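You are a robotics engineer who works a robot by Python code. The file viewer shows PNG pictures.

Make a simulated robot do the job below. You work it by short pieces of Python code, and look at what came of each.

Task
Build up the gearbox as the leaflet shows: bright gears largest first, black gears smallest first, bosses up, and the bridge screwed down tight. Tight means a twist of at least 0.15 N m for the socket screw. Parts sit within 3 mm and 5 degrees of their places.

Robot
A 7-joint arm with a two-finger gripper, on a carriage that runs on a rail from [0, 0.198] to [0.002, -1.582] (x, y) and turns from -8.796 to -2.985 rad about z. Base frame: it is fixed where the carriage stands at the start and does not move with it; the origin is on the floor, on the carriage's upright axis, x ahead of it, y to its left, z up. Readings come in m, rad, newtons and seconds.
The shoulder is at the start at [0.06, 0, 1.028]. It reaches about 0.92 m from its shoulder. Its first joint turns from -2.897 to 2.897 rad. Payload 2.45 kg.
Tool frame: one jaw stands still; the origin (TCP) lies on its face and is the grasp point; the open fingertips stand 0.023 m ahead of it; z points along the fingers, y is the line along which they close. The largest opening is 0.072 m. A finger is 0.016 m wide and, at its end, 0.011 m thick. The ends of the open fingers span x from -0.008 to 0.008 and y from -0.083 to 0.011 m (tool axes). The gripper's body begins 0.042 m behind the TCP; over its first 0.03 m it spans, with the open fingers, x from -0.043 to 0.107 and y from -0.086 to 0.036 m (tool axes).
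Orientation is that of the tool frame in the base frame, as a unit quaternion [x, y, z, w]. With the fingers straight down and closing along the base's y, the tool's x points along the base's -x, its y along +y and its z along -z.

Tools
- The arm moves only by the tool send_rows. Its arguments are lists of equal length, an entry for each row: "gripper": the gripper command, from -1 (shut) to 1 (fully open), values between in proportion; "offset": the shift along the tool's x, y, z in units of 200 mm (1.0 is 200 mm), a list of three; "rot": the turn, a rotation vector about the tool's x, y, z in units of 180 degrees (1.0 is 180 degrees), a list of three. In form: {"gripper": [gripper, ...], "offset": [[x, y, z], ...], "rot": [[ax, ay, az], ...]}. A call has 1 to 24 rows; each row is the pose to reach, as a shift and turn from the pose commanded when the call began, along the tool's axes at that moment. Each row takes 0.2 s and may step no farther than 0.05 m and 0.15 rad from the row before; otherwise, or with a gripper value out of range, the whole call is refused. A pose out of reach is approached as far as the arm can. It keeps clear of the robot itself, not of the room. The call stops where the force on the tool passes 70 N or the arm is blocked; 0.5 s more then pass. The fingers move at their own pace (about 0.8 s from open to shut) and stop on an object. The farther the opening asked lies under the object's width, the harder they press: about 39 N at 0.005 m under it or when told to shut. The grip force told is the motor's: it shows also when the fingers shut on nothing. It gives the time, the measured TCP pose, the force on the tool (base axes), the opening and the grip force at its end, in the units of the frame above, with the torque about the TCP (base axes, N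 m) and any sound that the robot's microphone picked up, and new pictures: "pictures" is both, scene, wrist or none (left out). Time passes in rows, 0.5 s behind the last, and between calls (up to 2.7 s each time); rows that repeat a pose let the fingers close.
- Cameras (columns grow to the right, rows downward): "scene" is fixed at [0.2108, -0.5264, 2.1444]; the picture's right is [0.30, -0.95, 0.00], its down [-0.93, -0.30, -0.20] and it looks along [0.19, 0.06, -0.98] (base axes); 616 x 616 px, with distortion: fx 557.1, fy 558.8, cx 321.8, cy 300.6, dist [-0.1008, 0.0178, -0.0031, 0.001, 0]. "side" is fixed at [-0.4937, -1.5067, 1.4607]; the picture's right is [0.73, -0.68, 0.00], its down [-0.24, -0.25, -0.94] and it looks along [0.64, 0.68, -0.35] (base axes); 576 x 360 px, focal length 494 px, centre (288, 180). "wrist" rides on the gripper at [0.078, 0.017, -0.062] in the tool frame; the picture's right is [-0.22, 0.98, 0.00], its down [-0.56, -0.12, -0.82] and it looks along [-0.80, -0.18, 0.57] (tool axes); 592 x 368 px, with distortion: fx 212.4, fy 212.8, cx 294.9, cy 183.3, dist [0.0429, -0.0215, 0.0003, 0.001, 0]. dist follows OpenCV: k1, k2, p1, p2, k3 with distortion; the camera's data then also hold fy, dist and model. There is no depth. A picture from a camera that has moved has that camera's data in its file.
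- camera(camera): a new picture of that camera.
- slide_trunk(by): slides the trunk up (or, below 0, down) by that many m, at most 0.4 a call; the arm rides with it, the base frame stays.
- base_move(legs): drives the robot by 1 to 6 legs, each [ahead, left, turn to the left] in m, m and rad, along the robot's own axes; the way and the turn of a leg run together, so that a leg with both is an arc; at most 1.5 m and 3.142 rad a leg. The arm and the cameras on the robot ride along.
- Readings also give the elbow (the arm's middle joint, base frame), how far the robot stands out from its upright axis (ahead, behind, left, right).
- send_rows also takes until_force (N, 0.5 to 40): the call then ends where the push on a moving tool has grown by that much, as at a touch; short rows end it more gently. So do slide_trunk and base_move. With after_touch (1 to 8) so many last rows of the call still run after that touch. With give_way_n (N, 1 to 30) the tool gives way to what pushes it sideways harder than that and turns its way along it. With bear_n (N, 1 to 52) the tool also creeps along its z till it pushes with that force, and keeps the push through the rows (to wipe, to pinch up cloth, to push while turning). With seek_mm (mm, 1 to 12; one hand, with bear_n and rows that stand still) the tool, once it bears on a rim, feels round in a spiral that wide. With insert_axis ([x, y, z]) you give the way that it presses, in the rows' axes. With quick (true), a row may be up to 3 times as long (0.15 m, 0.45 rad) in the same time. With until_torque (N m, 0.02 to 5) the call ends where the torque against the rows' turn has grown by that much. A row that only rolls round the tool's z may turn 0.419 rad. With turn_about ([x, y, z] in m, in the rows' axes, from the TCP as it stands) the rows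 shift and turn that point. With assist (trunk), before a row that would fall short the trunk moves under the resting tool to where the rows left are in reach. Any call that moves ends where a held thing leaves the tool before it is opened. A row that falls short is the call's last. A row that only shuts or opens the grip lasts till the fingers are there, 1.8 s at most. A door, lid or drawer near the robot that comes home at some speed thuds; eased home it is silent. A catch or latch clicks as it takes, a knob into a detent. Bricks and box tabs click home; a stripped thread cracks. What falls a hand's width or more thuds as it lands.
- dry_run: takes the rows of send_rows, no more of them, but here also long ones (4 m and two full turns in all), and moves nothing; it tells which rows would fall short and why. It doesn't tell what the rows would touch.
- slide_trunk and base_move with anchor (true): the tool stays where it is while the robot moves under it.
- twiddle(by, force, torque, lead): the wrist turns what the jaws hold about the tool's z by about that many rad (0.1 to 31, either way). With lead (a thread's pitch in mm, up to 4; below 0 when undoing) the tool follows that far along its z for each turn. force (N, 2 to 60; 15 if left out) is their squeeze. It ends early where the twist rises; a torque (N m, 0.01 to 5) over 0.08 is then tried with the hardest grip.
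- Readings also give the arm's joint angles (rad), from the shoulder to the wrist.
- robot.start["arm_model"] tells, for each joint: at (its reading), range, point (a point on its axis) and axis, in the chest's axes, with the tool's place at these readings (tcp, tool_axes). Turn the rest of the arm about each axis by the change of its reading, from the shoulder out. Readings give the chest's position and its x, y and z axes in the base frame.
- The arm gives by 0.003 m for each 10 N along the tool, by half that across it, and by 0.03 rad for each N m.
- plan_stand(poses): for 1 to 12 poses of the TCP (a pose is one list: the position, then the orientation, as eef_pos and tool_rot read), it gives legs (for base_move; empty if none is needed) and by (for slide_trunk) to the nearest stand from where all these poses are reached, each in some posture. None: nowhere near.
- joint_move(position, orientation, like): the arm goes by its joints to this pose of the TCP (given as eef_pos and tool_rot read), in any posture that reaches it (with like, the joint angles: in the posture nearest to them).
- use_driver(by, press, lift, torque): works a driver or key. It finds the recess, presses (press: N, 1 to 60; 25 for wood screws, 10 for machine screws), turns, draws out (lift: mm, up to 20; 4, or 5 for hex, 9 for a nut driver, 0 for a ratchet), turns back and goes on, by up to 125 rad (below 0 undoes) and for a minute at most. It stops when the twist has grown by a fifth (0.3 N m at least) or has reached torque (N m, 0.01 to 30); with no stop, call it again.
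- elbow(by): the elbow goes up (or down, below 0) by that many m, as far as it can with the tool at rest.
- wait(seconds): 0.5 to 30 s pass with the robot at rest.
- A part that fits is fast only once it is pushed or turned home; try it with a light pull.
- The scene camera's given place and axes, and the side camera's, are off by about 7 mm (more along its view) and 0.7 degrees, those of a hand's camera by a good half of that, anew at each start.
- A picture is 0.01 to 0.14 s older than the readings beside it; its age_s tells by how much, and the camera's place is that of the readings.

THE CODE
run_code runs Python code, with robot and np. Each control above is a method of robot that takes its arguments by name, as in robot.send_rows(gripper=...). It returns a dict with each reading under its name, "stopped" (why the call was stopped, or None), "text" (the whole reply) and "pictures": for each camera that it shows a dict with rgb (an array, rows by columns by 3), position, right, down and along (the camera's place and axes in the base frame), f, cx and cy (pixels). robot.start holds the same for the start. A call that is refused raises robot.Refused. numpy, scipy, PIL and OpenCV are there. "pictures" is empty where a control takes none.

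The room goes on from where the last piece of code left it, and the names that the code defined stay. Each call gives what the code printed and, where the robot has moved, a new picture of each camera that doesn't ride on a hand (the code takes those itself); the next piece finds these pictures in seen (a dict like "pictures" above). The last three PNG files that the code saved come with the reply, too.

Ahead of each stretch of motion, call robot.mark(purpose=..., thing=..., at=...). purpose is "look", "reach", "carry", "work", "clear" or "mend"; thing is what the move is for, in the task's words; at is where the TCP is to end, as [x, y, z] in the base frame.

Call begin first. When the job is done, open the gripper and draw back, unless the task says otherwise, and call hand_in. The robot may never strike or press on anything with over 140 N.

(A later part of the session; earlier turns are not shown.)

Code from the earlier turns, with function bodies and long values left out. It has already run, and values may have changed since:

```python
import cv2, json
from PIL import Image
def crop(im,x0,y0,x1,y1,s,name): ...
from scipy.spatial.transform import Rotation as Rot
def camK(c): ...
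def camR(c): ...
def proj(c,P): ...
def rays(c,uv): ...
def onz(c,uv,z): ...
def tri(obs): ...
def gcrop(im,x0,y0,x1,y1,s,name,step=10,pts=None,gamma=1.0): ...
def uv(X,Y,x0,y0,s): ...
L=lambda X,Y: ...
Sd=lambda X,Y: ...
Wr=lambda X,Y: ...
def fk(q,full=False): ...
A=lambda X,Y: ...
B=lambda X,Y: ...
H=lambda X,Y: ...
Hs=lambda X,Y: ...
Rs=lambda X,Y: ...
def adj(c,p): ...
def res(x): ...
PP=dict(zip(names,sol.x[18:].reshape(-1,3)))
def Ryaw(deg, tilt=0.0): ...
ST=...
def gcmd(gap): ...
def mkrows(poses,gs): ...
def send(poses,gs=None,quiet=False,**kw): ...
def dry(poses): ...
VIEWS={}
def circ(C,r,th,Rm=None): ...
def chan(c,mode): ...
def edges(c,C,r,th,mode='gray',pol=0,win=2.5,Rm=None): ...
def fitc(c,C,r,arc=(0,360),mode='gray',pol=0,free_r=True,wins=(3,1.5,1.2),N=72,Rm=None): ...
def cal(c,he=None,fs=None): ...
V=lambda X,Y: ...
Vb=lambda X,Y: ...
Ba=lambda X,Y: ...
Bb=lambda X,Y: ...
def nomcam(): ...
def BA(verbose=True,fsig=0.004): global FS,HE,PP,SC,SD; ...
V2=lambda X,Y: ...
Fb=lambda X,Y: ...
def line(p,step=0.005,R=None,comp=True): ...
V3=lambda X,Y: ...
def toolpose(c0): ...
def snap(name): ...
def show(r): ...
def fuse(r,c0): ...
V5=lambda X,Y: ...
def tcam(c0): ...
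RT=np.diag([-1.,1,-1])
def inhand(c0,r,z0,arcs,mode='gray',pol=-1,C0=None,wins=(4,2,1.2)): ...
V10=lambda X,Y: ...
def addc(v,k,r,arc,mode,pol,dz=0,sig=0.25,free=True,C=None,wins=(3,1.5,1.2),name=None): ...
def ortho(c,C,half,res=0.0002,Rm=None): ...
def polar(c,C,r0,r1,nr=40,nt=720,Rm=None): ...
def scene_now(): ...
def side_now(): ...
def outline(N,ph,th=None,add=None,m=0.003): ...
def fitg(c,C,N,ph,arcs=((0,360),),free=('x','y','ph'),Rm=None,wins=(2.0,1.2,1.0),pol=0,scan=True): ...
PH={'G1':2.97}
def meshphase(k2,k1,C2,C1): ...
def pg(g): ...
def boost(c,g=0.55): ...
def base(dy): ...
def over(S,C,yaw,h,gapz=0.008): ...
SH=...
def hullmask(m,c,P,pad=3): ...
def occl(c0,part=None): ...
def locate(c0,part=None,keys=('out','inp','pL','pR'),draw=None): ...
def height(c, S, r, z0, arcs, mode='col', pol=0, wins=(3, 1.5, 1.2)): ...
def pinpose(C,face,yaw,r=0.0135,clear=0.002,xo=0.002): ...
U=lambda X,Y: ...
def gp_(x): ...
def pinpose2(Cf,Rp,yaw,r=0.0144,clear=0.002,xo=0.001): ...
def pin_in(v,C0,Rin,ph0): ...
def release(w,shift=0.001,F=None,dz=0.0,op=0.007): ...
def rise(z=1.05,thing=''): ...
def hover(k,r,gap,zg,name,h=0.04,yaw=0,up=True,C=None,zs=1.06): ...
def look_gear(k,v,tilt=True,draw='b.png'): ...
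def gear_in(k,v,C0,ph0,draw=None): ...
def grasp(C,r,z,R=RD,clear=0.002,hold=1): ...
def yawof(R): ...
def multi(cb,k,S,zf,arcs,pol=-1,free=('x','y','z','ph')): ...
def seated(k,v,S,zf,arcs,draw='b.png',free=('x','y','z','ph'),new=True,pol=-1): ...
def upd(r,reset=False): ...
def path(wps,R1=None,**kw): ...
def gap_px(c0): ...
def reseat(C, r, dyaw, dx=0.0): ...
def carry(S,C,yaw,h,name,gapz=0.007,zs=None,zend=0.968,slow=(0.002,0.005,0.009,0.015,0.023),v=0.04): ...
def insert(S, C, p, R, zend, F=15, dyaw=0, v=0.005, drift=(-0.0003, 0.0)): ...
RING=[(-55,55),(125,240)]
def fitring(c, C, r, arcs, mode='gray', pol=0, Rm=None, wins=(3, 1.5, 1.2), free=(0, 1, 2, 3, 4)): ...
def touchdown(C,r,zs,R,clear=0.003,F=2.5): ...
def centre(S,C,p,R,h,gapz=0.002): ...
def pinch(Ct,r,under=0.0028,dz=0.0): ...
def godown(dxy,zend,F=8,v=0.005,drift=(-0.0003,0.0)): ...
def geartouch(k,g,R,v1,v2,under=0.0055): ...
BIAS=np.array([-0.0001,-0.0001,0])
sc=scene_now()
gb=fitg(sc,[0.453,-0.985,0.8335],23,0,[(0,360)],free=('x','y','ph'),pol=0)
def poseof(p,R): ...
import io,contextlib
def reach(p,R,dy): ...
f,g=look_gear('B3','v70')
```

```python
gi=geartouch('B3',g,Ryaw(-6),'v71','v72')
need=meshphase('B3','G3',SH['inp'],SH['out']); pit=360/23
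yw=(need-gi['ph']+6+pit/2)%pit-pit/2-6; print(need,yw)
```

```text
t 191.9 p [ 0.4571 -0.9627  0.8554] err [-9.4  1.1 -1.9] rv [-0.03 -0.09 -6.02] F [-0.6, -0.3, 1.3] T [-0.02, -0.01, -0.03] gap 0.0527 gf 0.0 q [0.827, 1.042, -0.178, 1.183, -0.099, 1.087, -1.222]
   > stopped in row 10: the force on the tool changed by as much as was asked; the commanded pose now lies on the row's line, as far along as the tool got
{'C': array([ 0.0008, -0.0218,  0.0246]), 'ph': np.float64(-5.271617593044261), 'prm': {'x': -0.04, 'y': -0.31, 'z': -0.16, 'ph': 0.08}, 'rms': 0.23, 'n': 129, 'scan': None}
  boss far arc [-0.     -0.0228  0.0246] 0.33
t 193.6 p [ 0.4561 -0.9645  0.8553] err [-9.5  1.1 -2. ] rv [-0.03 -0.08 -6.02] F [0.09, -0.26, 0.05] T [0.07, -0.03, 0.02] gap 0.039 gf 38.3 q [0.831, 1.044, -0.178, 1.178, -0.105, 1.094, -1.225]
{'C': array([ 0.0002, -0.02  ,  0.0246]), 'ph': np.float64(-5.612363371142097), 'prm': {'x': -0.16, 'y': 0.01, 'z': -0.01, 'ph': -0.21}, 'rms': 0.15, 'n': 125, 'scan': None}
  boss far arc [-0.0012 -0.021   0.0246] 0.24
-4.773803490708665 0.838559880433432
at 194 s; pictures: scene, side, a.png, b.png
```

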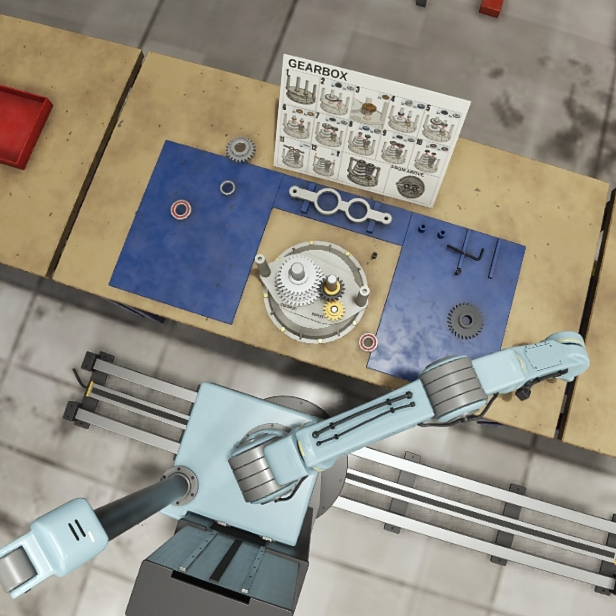

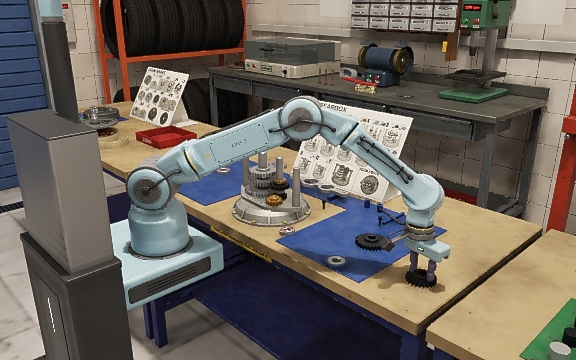

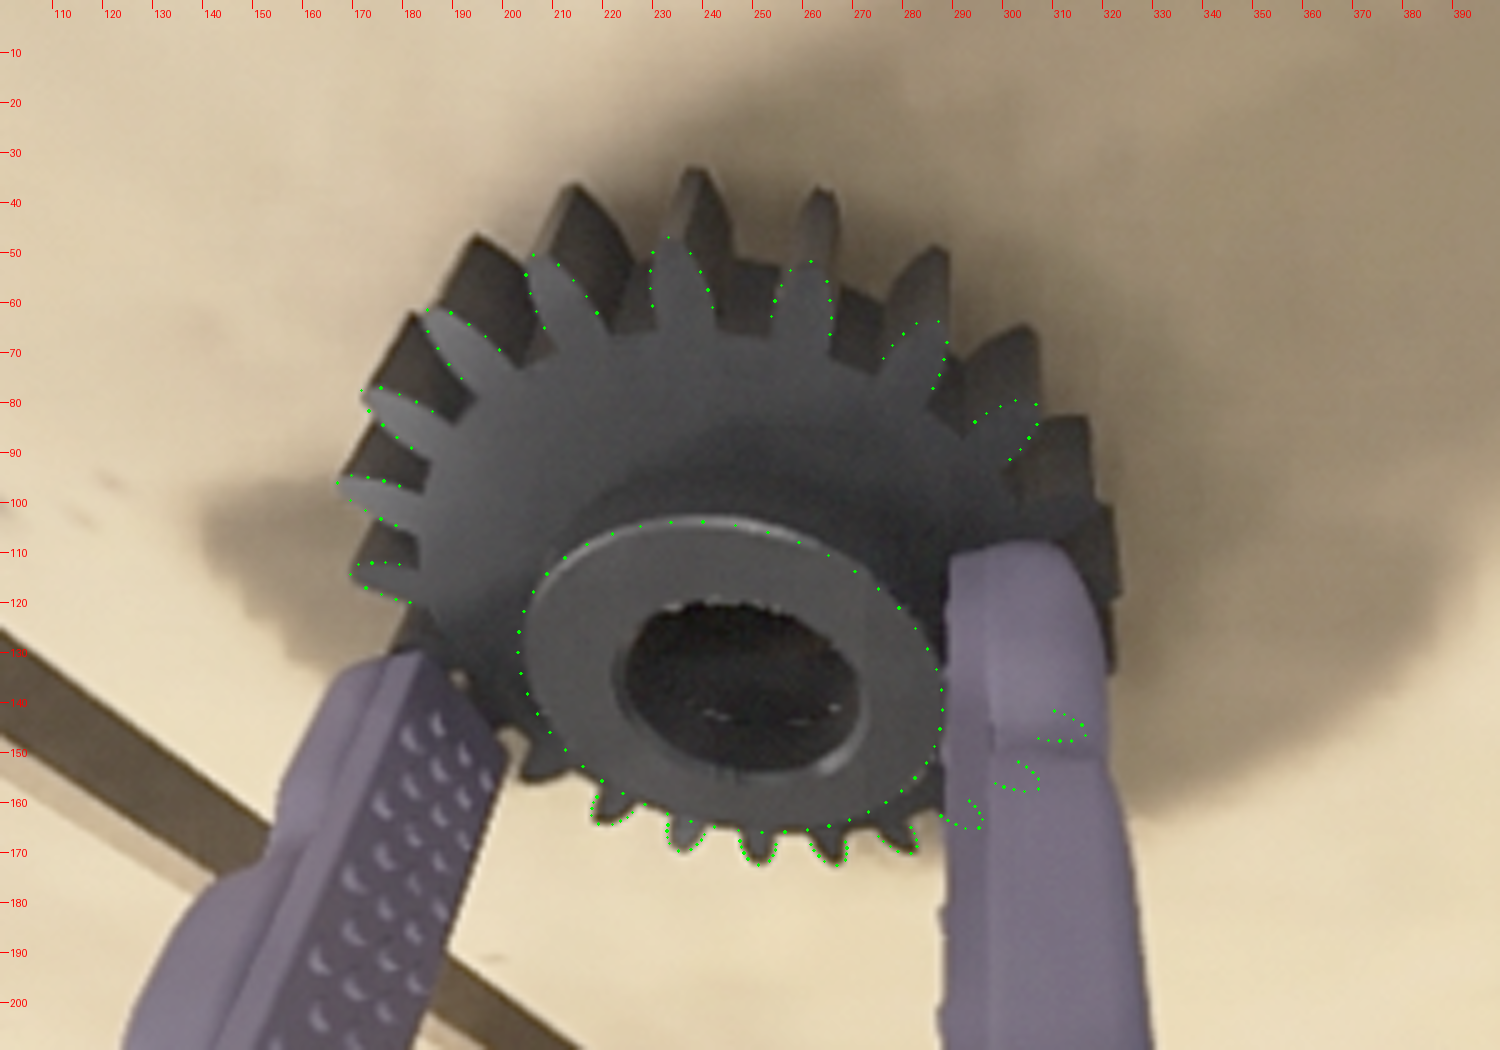

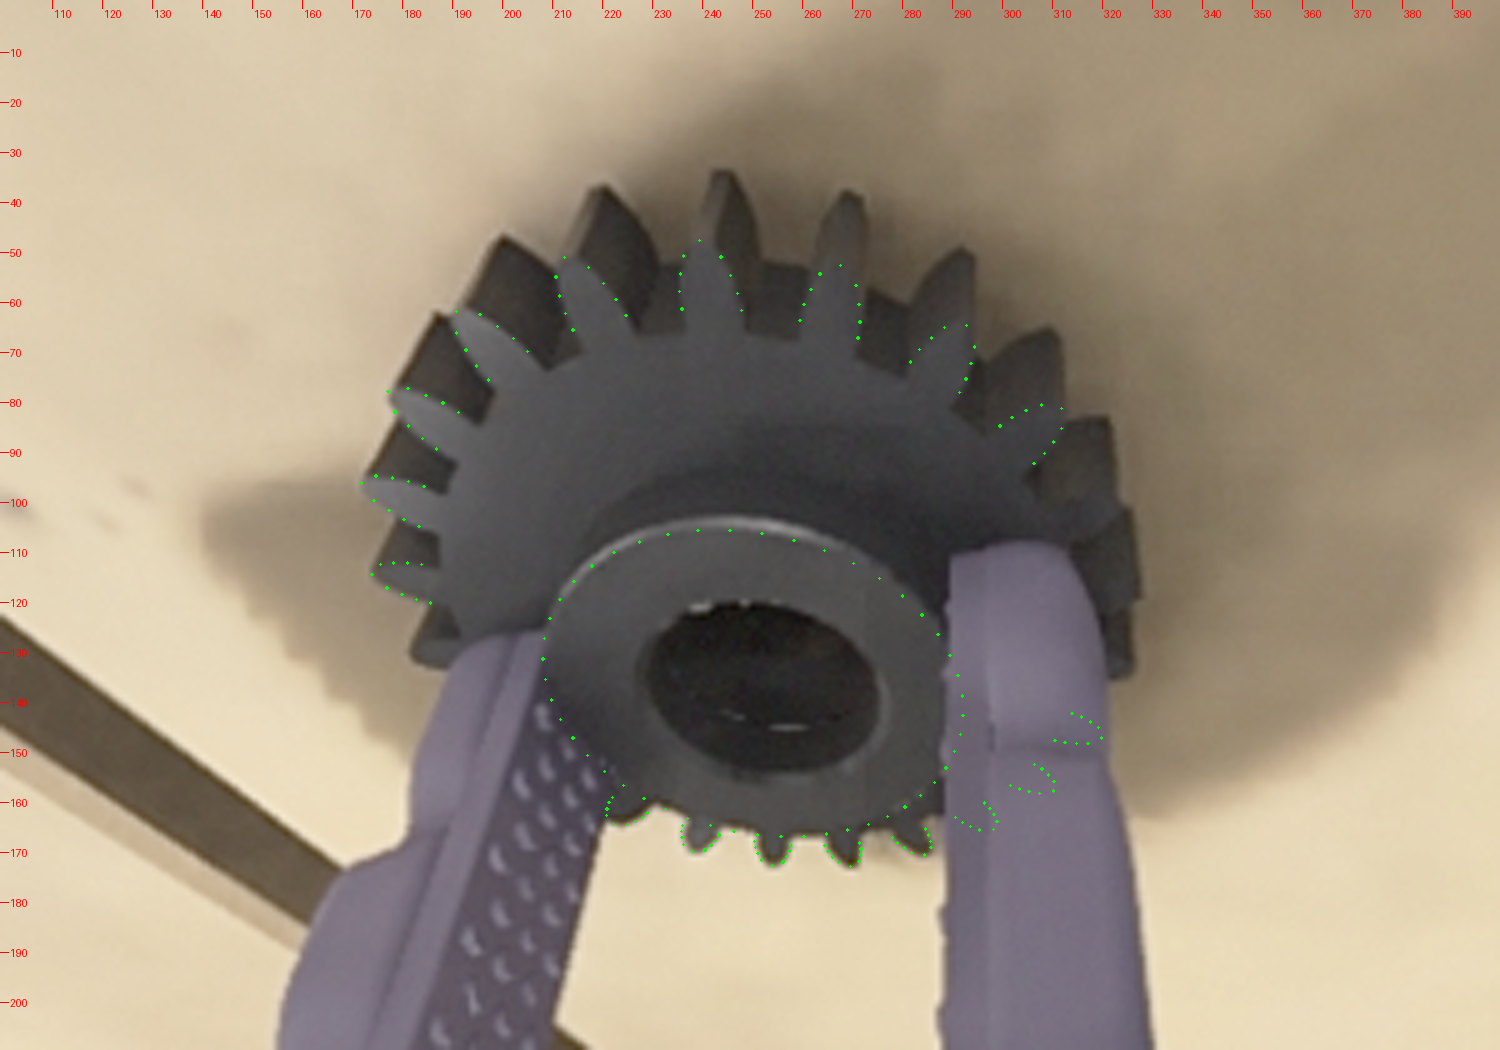

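```python
CG=gi['C'].copy(); ph=gi['ph']
ST['ep']=np.array([-0.0072,-0.0003,-0.0015])
r=carry(SH['inp']+BIAS,CG,1.1,0.013,'third black gear',gapz=0.006,zend=0.971); assert not r['stopped']
c=snap('v73'); gi=gear_in('B3','v73',CG,ph)
p,R,cc=locate(VIEWS['v73'],[(CG,0.039,0,0.013),(CG,0.021,0,-0.008)],draw='a.png'); print(p+R@CG-SH['inp'],yawof(R))
g3=fitg(boost(cc,0.8),[*SH['out'][:2],0.947],29,np.radians(PH['G3']),[(100,290)],free=('x','y','z','ph'),pol=0,scan=False); pg(g3)
gcrop(boost(cc,0.7)['rgb'],200,0,480,180,5,'b.png',pts=g3['fit'])
```

```text
26 rows
t 198.9 p [ 0.4695 -0.4504  1.0606] err [-8.6  0.4 -1.8] rv [-0.08  0.02  1.21] F [0.8, -0.2, -2.5] T [0.05, 0.0, -0.02] gap 0.0385 gf 38.2 q [-0.019, 0.234, -0.031, 2.007, -0.278, 1.054, -0.319]
t 199.7 p [ 0.4716 -0.4404  1.0505] err [-6.8  1.3 -1.1] rv [-0.07  0.03  1.24] F [-0.6, 0.2, -4.2] T [0.05, 0.0, 0.01] gap 0.0385 gf 38.5 q [-0.037, 0.253, -0.024, 2.019, -0.265, 1.016, -0.284]
{'C': array([ 0.0003, -0.0198,  0.0244]), 'ph': np.float64(-5.623529349121124), 'prm': {'x': -0.14, 'y': 0.15, 'z': 0.24, 'ph': -0.01}, 'rms': 0.25, 'n': 115, 'scan': None}
  boss far arc [-0.     -0.0202  0.0244] 0.24
locate: shift mm [-0.83 -1.26 -0.39] rot [0.02 0.01 0.01] [('out', 69), ('out', 33), ('pL', 55), ('pR', 66)] med px 0.14
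[-0.0005  0.0002  0.019 ] 1.2503910504804825
{'C': array([ 0.4717, -0.3841,  0.947 ]), 'ph': np.float64(3.6716547171936247), 'prm': {'x': 0.18, 'y': -0.45, 'z': 0.01, 'ph': -0.09}, 'rms': 0.12, 'n': 36, 'scan': None}
at 200 s; pictures: scene, side, a.png, b.png
```

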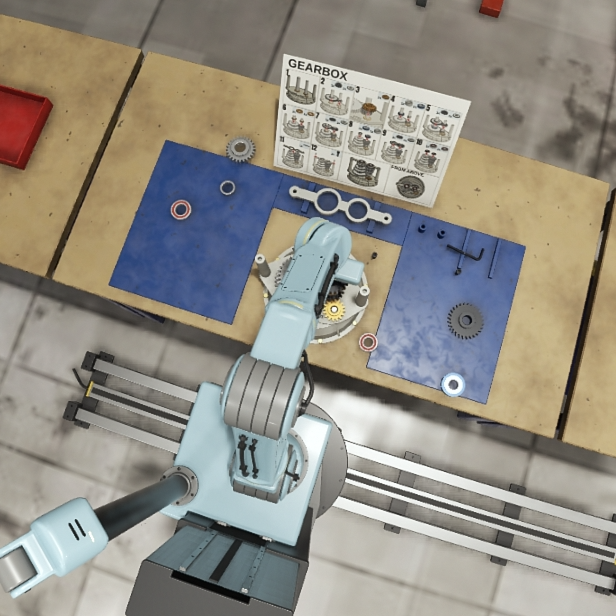

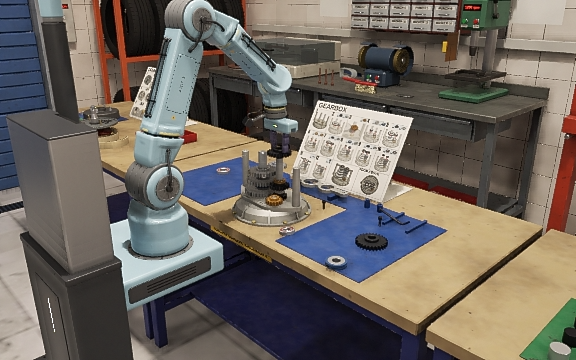

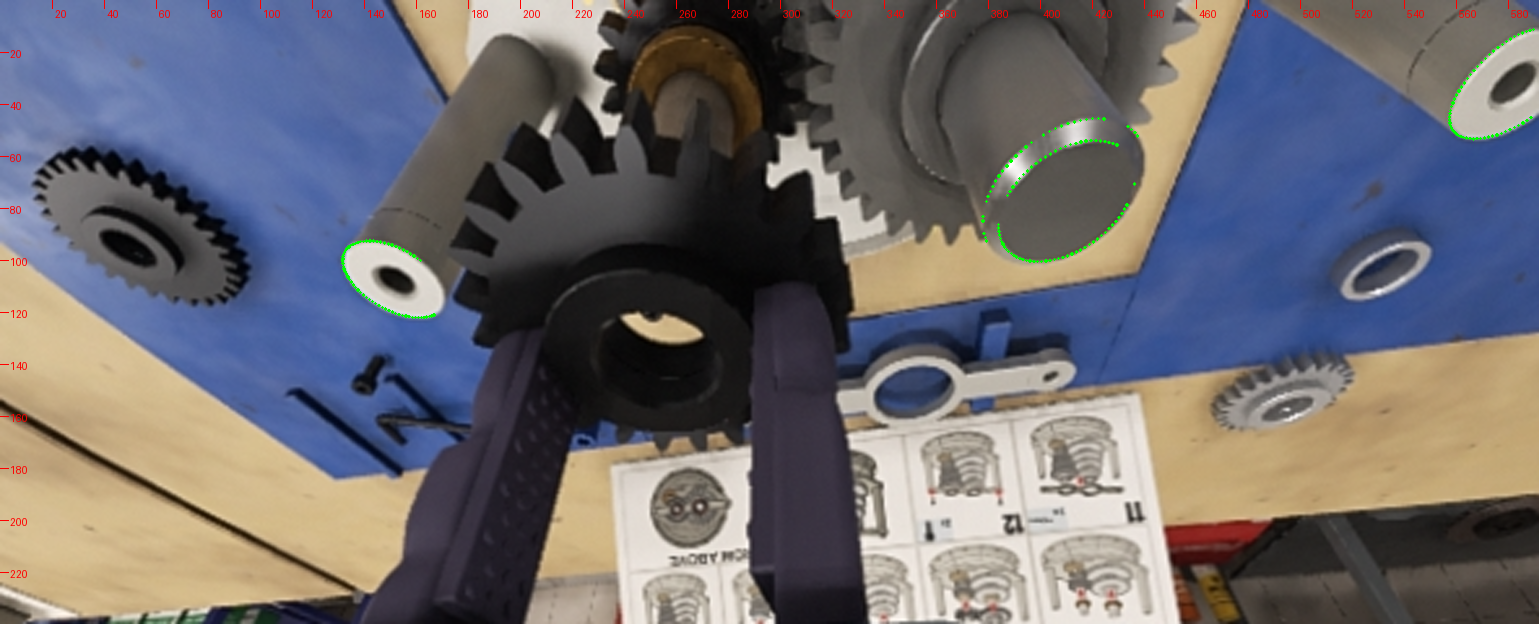

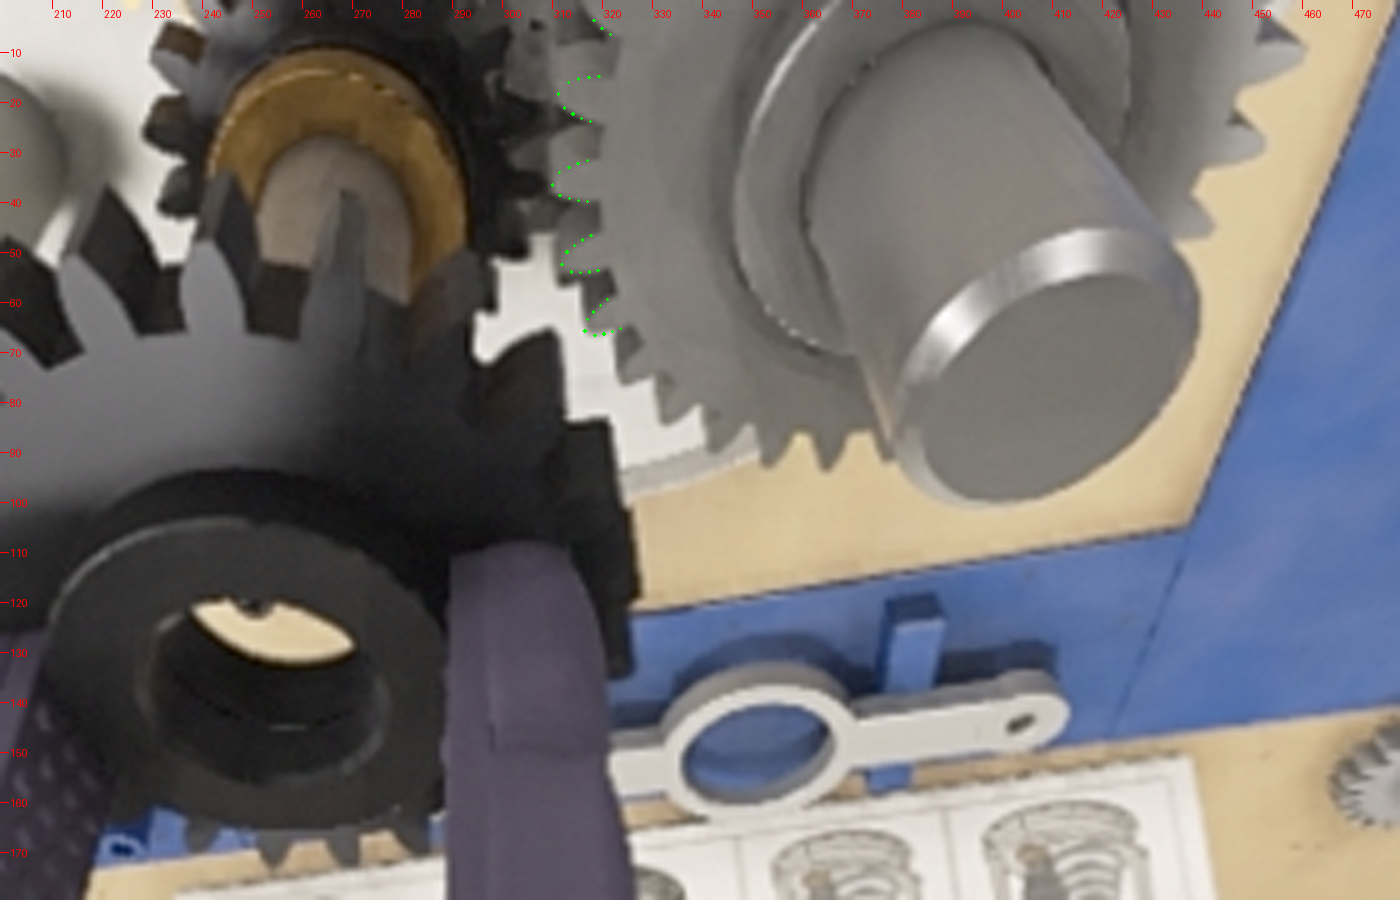

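```python
ST['ep']=p-ST['cp']
r=insert(SH['inp'],CG,p,R,0.9700,F=12)
c=snap('v74'); gi=gear_in('B3','v74',CG,ph,'b.png'); print('face z',(ST['p']+ST['R']@gi['C']))
```

```text
correction [ 0.4013 -0.3236]
t 203.7 p [ 0.4714 -0.4408  0.9715] err [-7.   1.3 -0. ] rv [-0.07  0.1   1.18] F [-4.1, -1.0, -0.5] T [-0.01, 0.05, -0.06] gap 0.0385 gf 38.0 q [-0.033, 0.384, -0.021, 2.117, -0.183, 0.749, -0.208]
{'C': array([ 0.0004, -0.0198,  0.0242]), 'ph': np.float64(-5.772951052897536), 'prm': {'x': -0.25, 'y': 0.16, 'z': 0.46, 'ph': -0.1}, 'rms': 0.22, 'n': 90, 'scan': None}
  boss far arc [ 0.0001 -0.0213  0.0242] 0.06
face z [ 0.4714 -0.4606  0.9474]
at 204 s; pictures: scene, side, b.png
```

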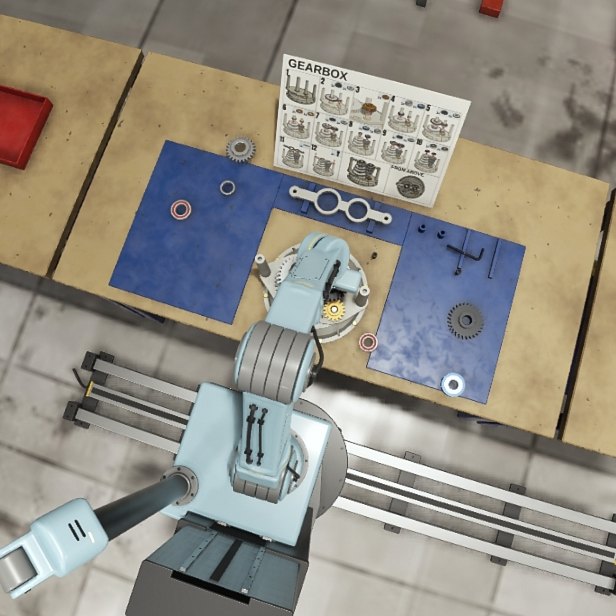

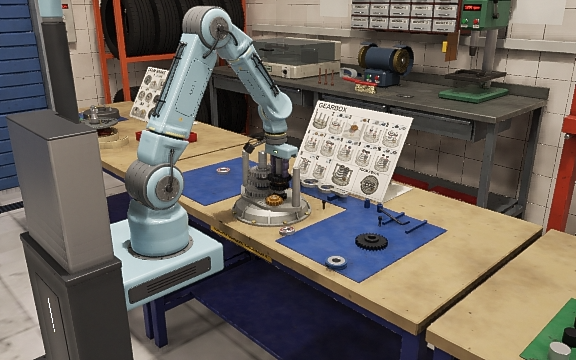

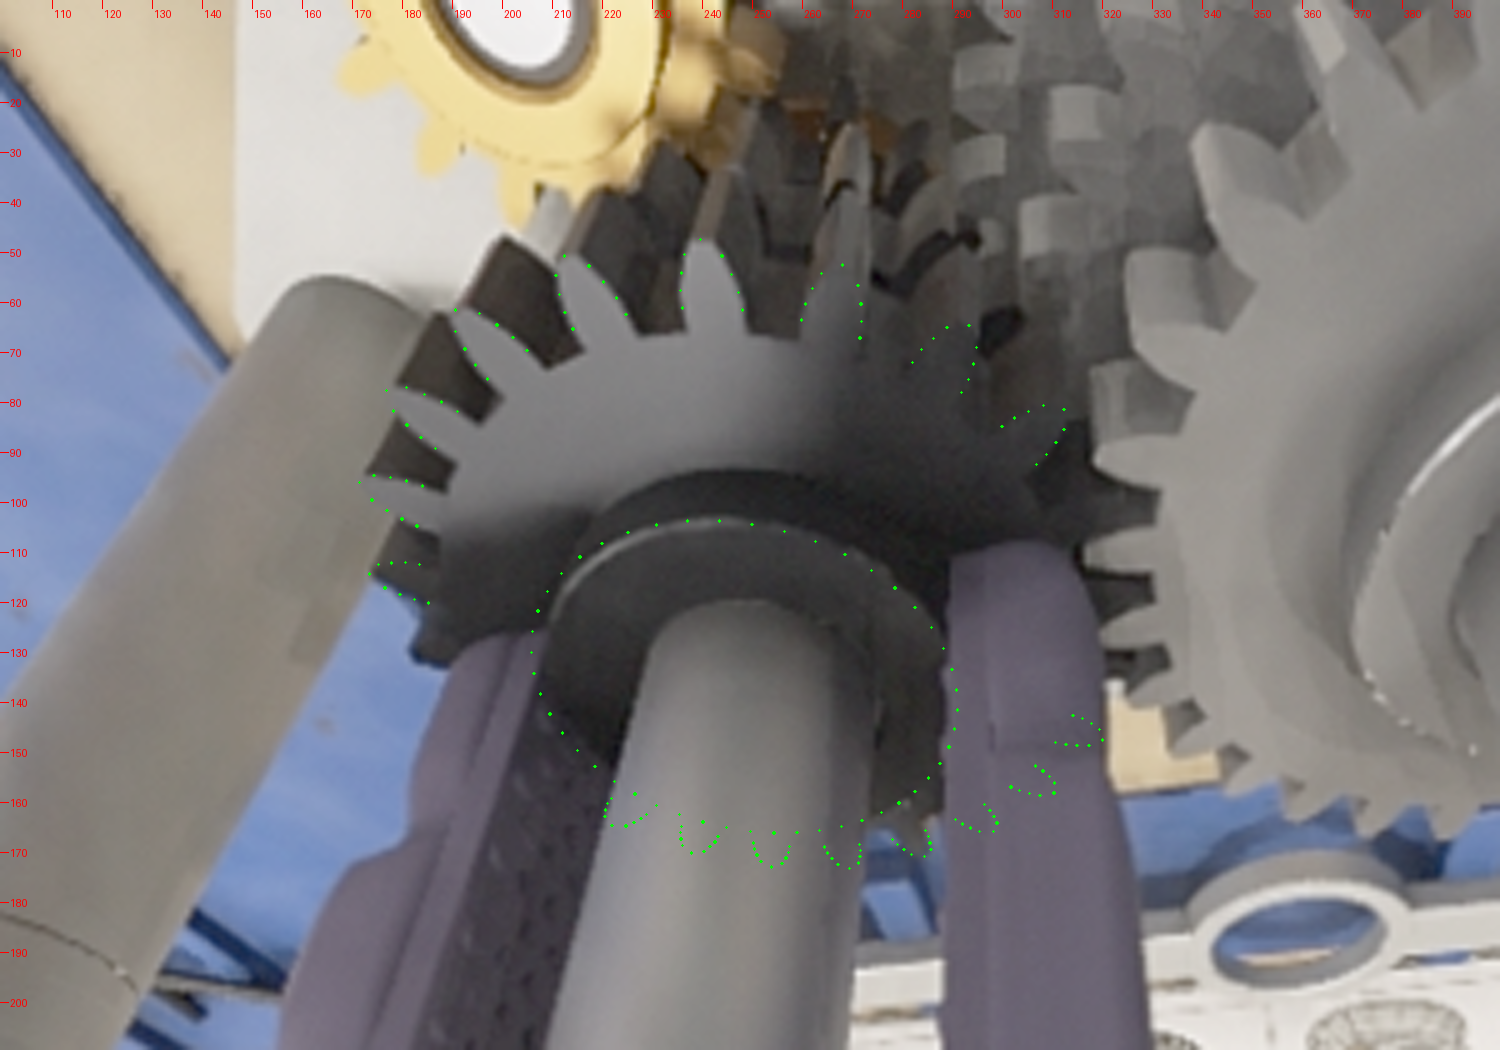

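```python
robot.mark(purpose='clear',thing='third black gear',at=[float(x) for x in ST['p']])
r=release(0.040,shift=0.0015,dz=0.0005)
g=seated('B3','v75',SH['inp'],0.947,[(100,290)],pol=0,draw='a.png')
r=hover('spL',0.019,0.052,0.849,'large silver spacer',yaw=0,h=0.035)
c=snap('v76')
f=fitc(c,PP['spL'],0.0185,[(0,360)],'col',0,wins=(5,2,1.2)); f2=fitc(c,f['C'],0.0143,[(0,360)],'col',0,wins=(2,1.5,1.2))
print(f['C'],f['r'],f['rms'],f2['C'],f2['r']); print(height(c,f['C'],f['r'],0.823,[(140,220)]))
gcrop(c['rgb'],150,10,340,170,7,'b.png',pts=list(f['fit'])+list(f2['fit']))
Image.fromarray(cv2.resize(c['rgb'],None,fx=2,fy=2)).save('c.png')
```

```text
t 204.7 p [ 0.4724 -0.4401  0.9725] err [-5.3  0.6  0.5] rv [-0.05  0.08  1.18] F [0.4, -1.0, 0.1] T [0.01, -0.03, 0.0] gap 0.0467 gf 0.0 q [-0.035, 0.382, -0.021, 2.115, -0.183, 0.75, -0.208]
{'C': array([ 0.4716, -0.4615,  0.9471]), 'ph': np.float64(-4.529380443033103), 'prm': {'x': -0.02, 'y': 0.03, 'z': 0.04, 'ph': 0.02}, 'rms': 0.24, 'n': 95, 'scan': None}
t 208.2 p [ 0.6597 -0.1077  0.8862] err [-4.2 -0.9  1.7] rv [ 0.11 -0.01  0.1 ] F [0.5, -0.4, -0.4] T [-0.02, 0.01, 0.01] gap 0.0513 gf 0.0 q [-0.503, 1.107, 0.03, 0.918, -0.394, 1.314, 0.155]
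[ 0.6569 -0.1287  0.8374] 0.01892923814215498 0.170591184659963 [ 0.6563 -0.1284  0.8374] 0.014062702478507433
(np.float64(0.8243), 0.07)
at 208 s; pictures: scene, side, a.png, b.png, c.png
```

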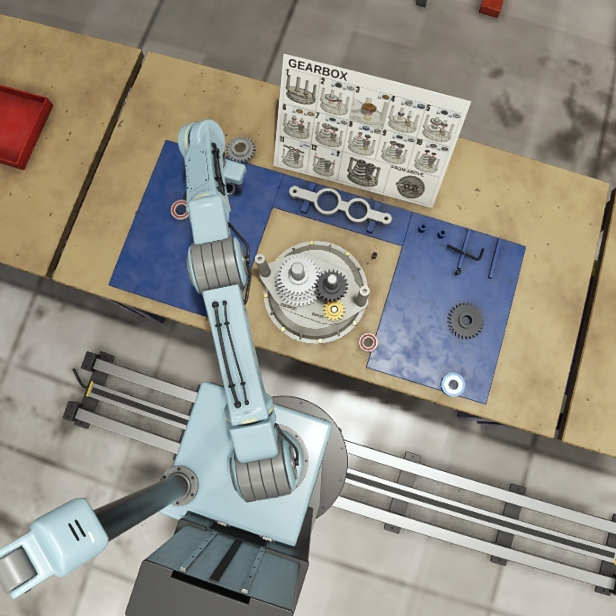

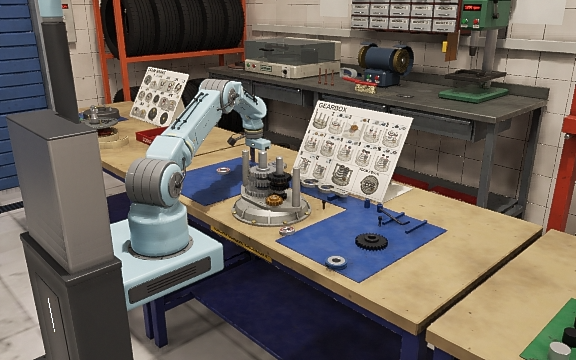

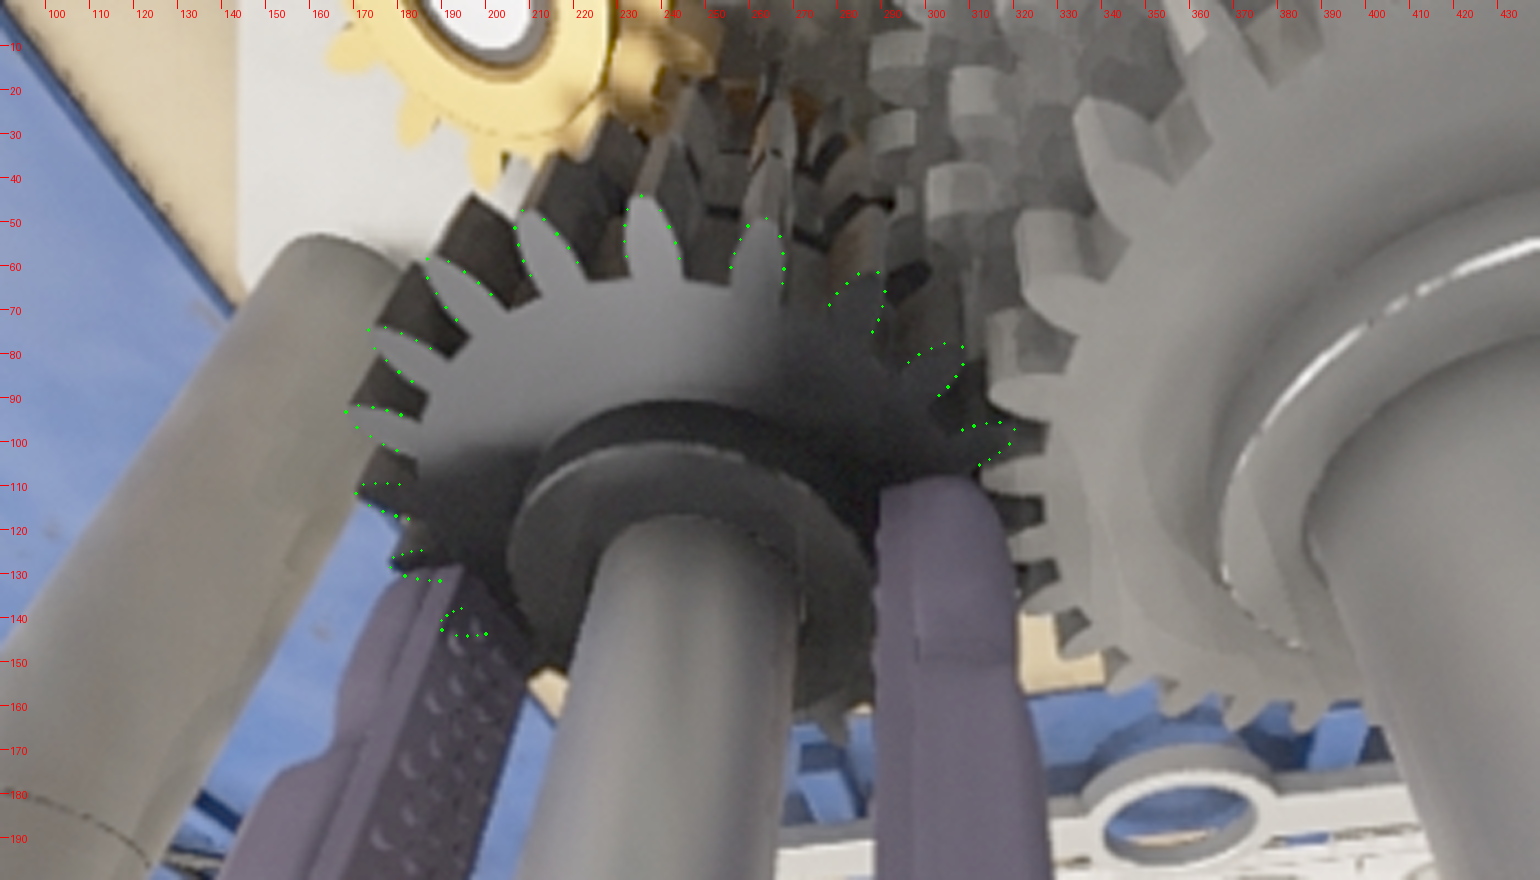

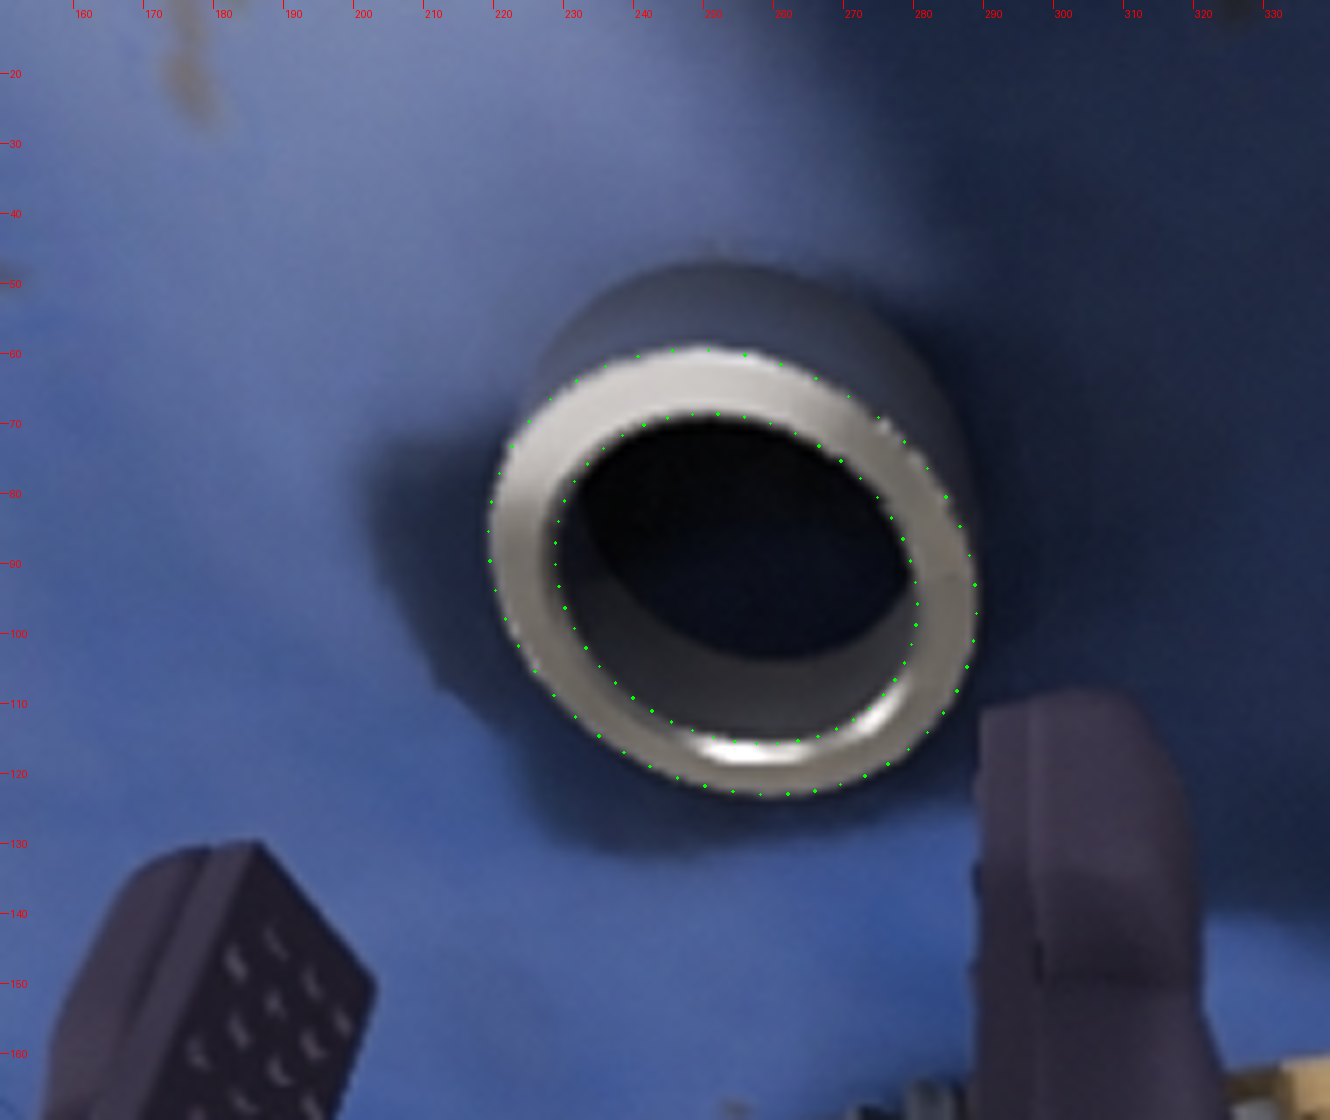

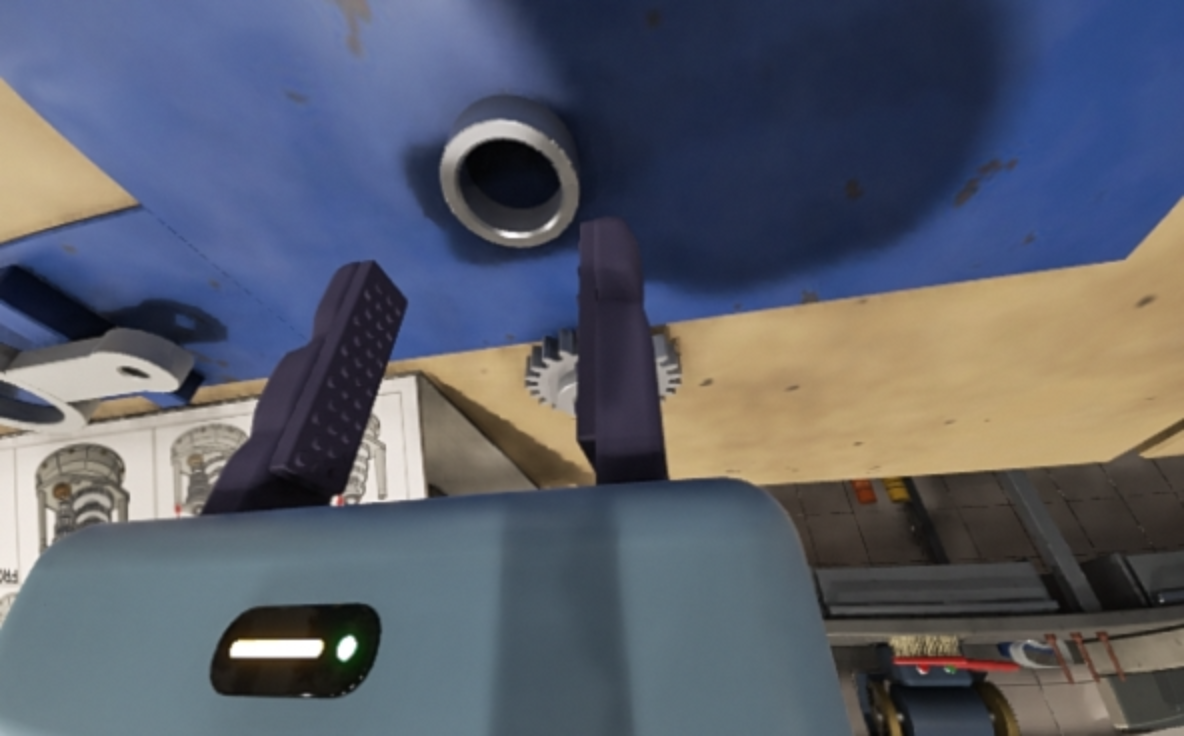

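```python
def grasp3(C,r,z,R,clear=0.003,under=0.004):
    ST['ep']=ST['p']-ST['cp']; yv=R[:,1]; p=np.array([C[0],C[1],z])+yv*(r+clear)
    ps=path([p+[0,0,min(0.02,0.6*(ST['p'][2]-z))],p],R,rc=0.008,acc=0.006,vend=0.004,v=0.015,rspan=(0,0.6))
    p2=(ps[-1][0]-yv*(clear-0.0002),ps[-1][1]); g0=ST['g']
    return send(ps+[p2]*5,[g0]*len(ps)+[min(g0,gcmd(2*r+0.0065))]*2+[gcmd(2*r-under)]*3)
r=grasp3(f['C'],0.0186,0.8502,Ryaw(0))
c=snap('v77'); C,f=inhand(VIEWS['v77'],0.0188,0.0125,RING,'col',0); print(C,f['rms'])
t=tcam(VIEWS['v77']); fi=fitc(t,C,0.0142,[(0,360)],'col',0,Rm=RT); print(fi['C'],fi['r'])
gcrop(boost(c,0.7)['rgb'],150,50,340,200,7,'b.png',pts=list(f['fit'])+list(fi['fit']))
```

```text
t 211.0 p [ 0.6577 -0.1091  0.8503] err [-3.4 -0.1  1.7] rv [ 0.11 -0.   -0.18] F [0.14, -0.43, -0.08] T [-0.02, -0.01, 0.01] gap 0.036 gf 22.6 q [-0.501, 1.15, 0.031, 0.939, -0.37, 1.237, 0.194]
[ 0.0021 -0.0184  0.0116] 0.16740311908265681
[ 0.0027 -0.018   0.0116] 0.013871298887266735
at 211 s; pictures: scene, side, b.png
```

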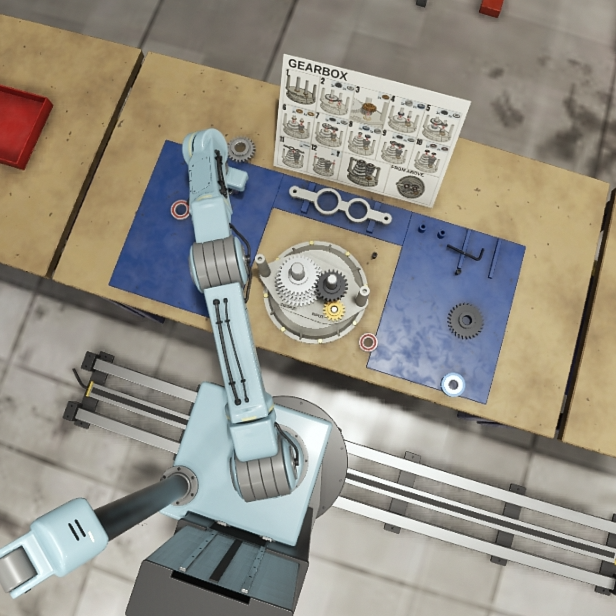

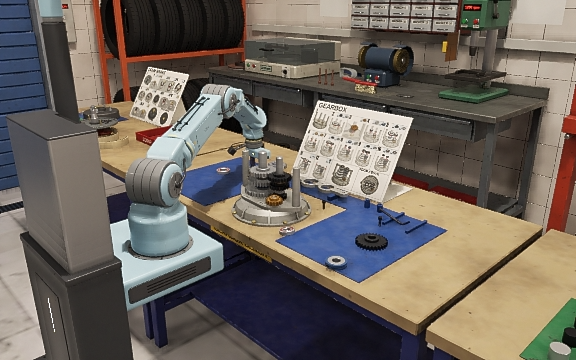

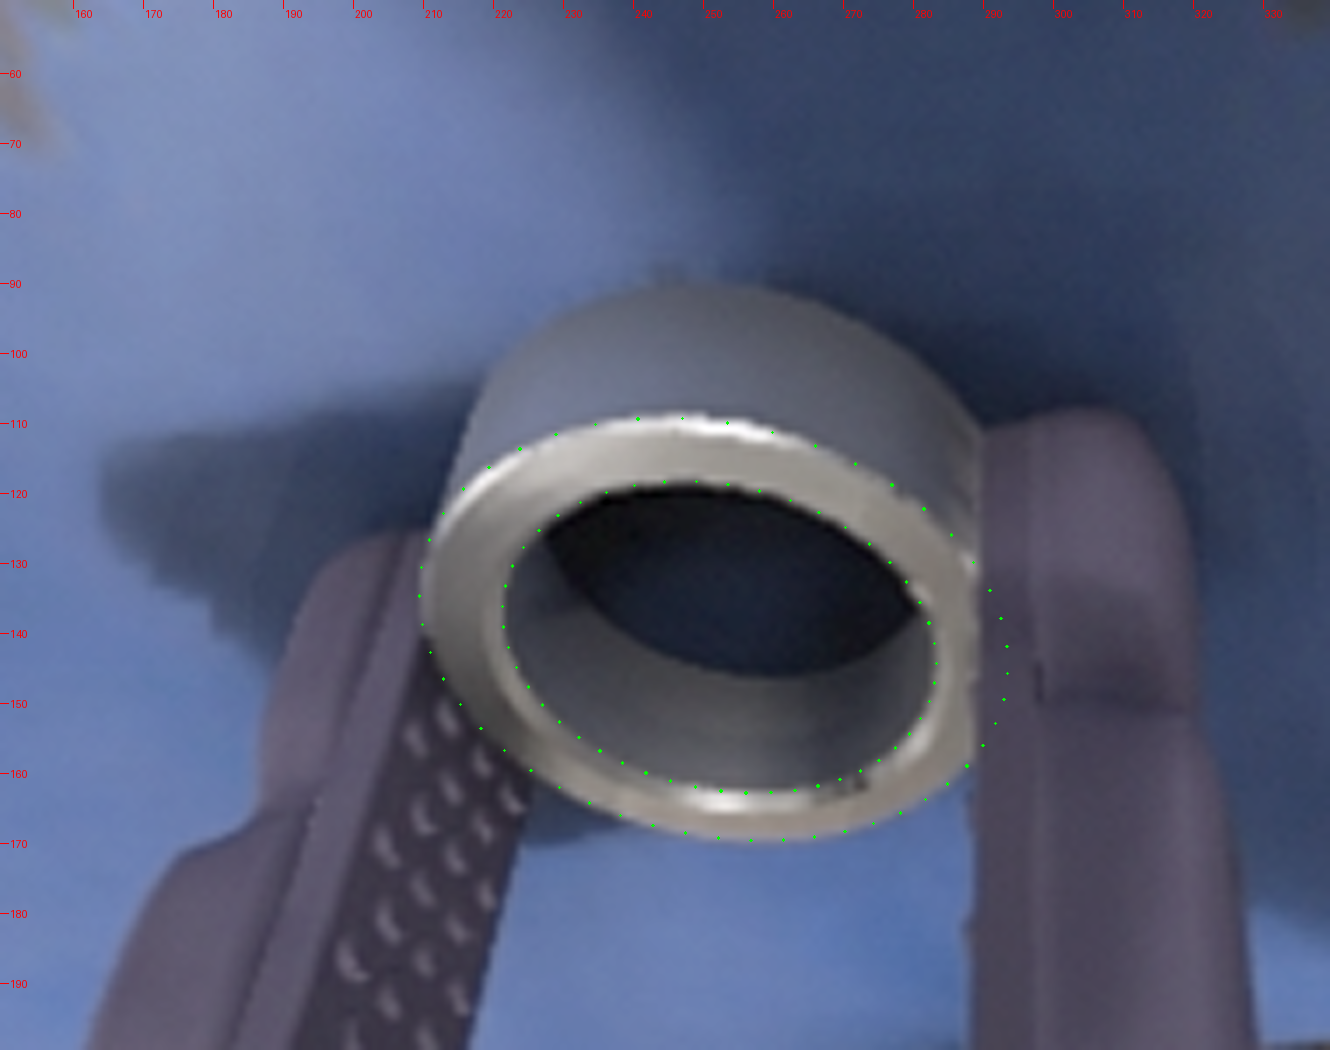

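```python
CW=np.array([0.0018,-0.0185,0.0119])
ST['ep']=np.array([-0.0068,0.0,-0.0005])
r=carry(SH['out']+BIAS,CW,0,0.014,'large silver spacer',gapz=0.005,zend=0.98,v=0.046); assert not r['stopped']
c=snap('v78')
C,f=inhand(VIEWS['v78'],0.0188,0.0125,RING,'col',0,C0=CW); print(C,f['rms'])
p,R,cc=locate(VIEWS['v78'],[(CW,0.020,0,0.014)],draw='a.png'); print(p+R@CW-SH['out'])
gcrop(boost(c,0.7)['rgb'],170,60,340,190,8,'b.png',pts=proj(cc,circ(SH['out'],0.0116,np.linspace(0,6.28,40))))
```

```text
20 rows
t 215.5 p [ 0.4737 -0.3647  1.0388] err [-6.3  0.6  0.9] rv [-0.16  0.09  0.04] F [-0.2, 0.8, 0.1] T [0.0, 0.01, -0.02] gap 0.036 gf 22.3 q [-0.213, 0.293, -0.017, 2.0, -0.265, 0.997, -0.07]
[ 0.002  -0.0184  0.0117] 0.17973292620753106
locate: shift mm [-0.53  0.23 -0.13] rot [-0.22  0.07  0.  ] [('inp', 79), ('inp', 43), ('pL', 85), ('pR', 90)] med px 0.13
[-0.0001  0.0006  0.0204]
at 215 s; pictures: scene, side, a.png, b.png
```

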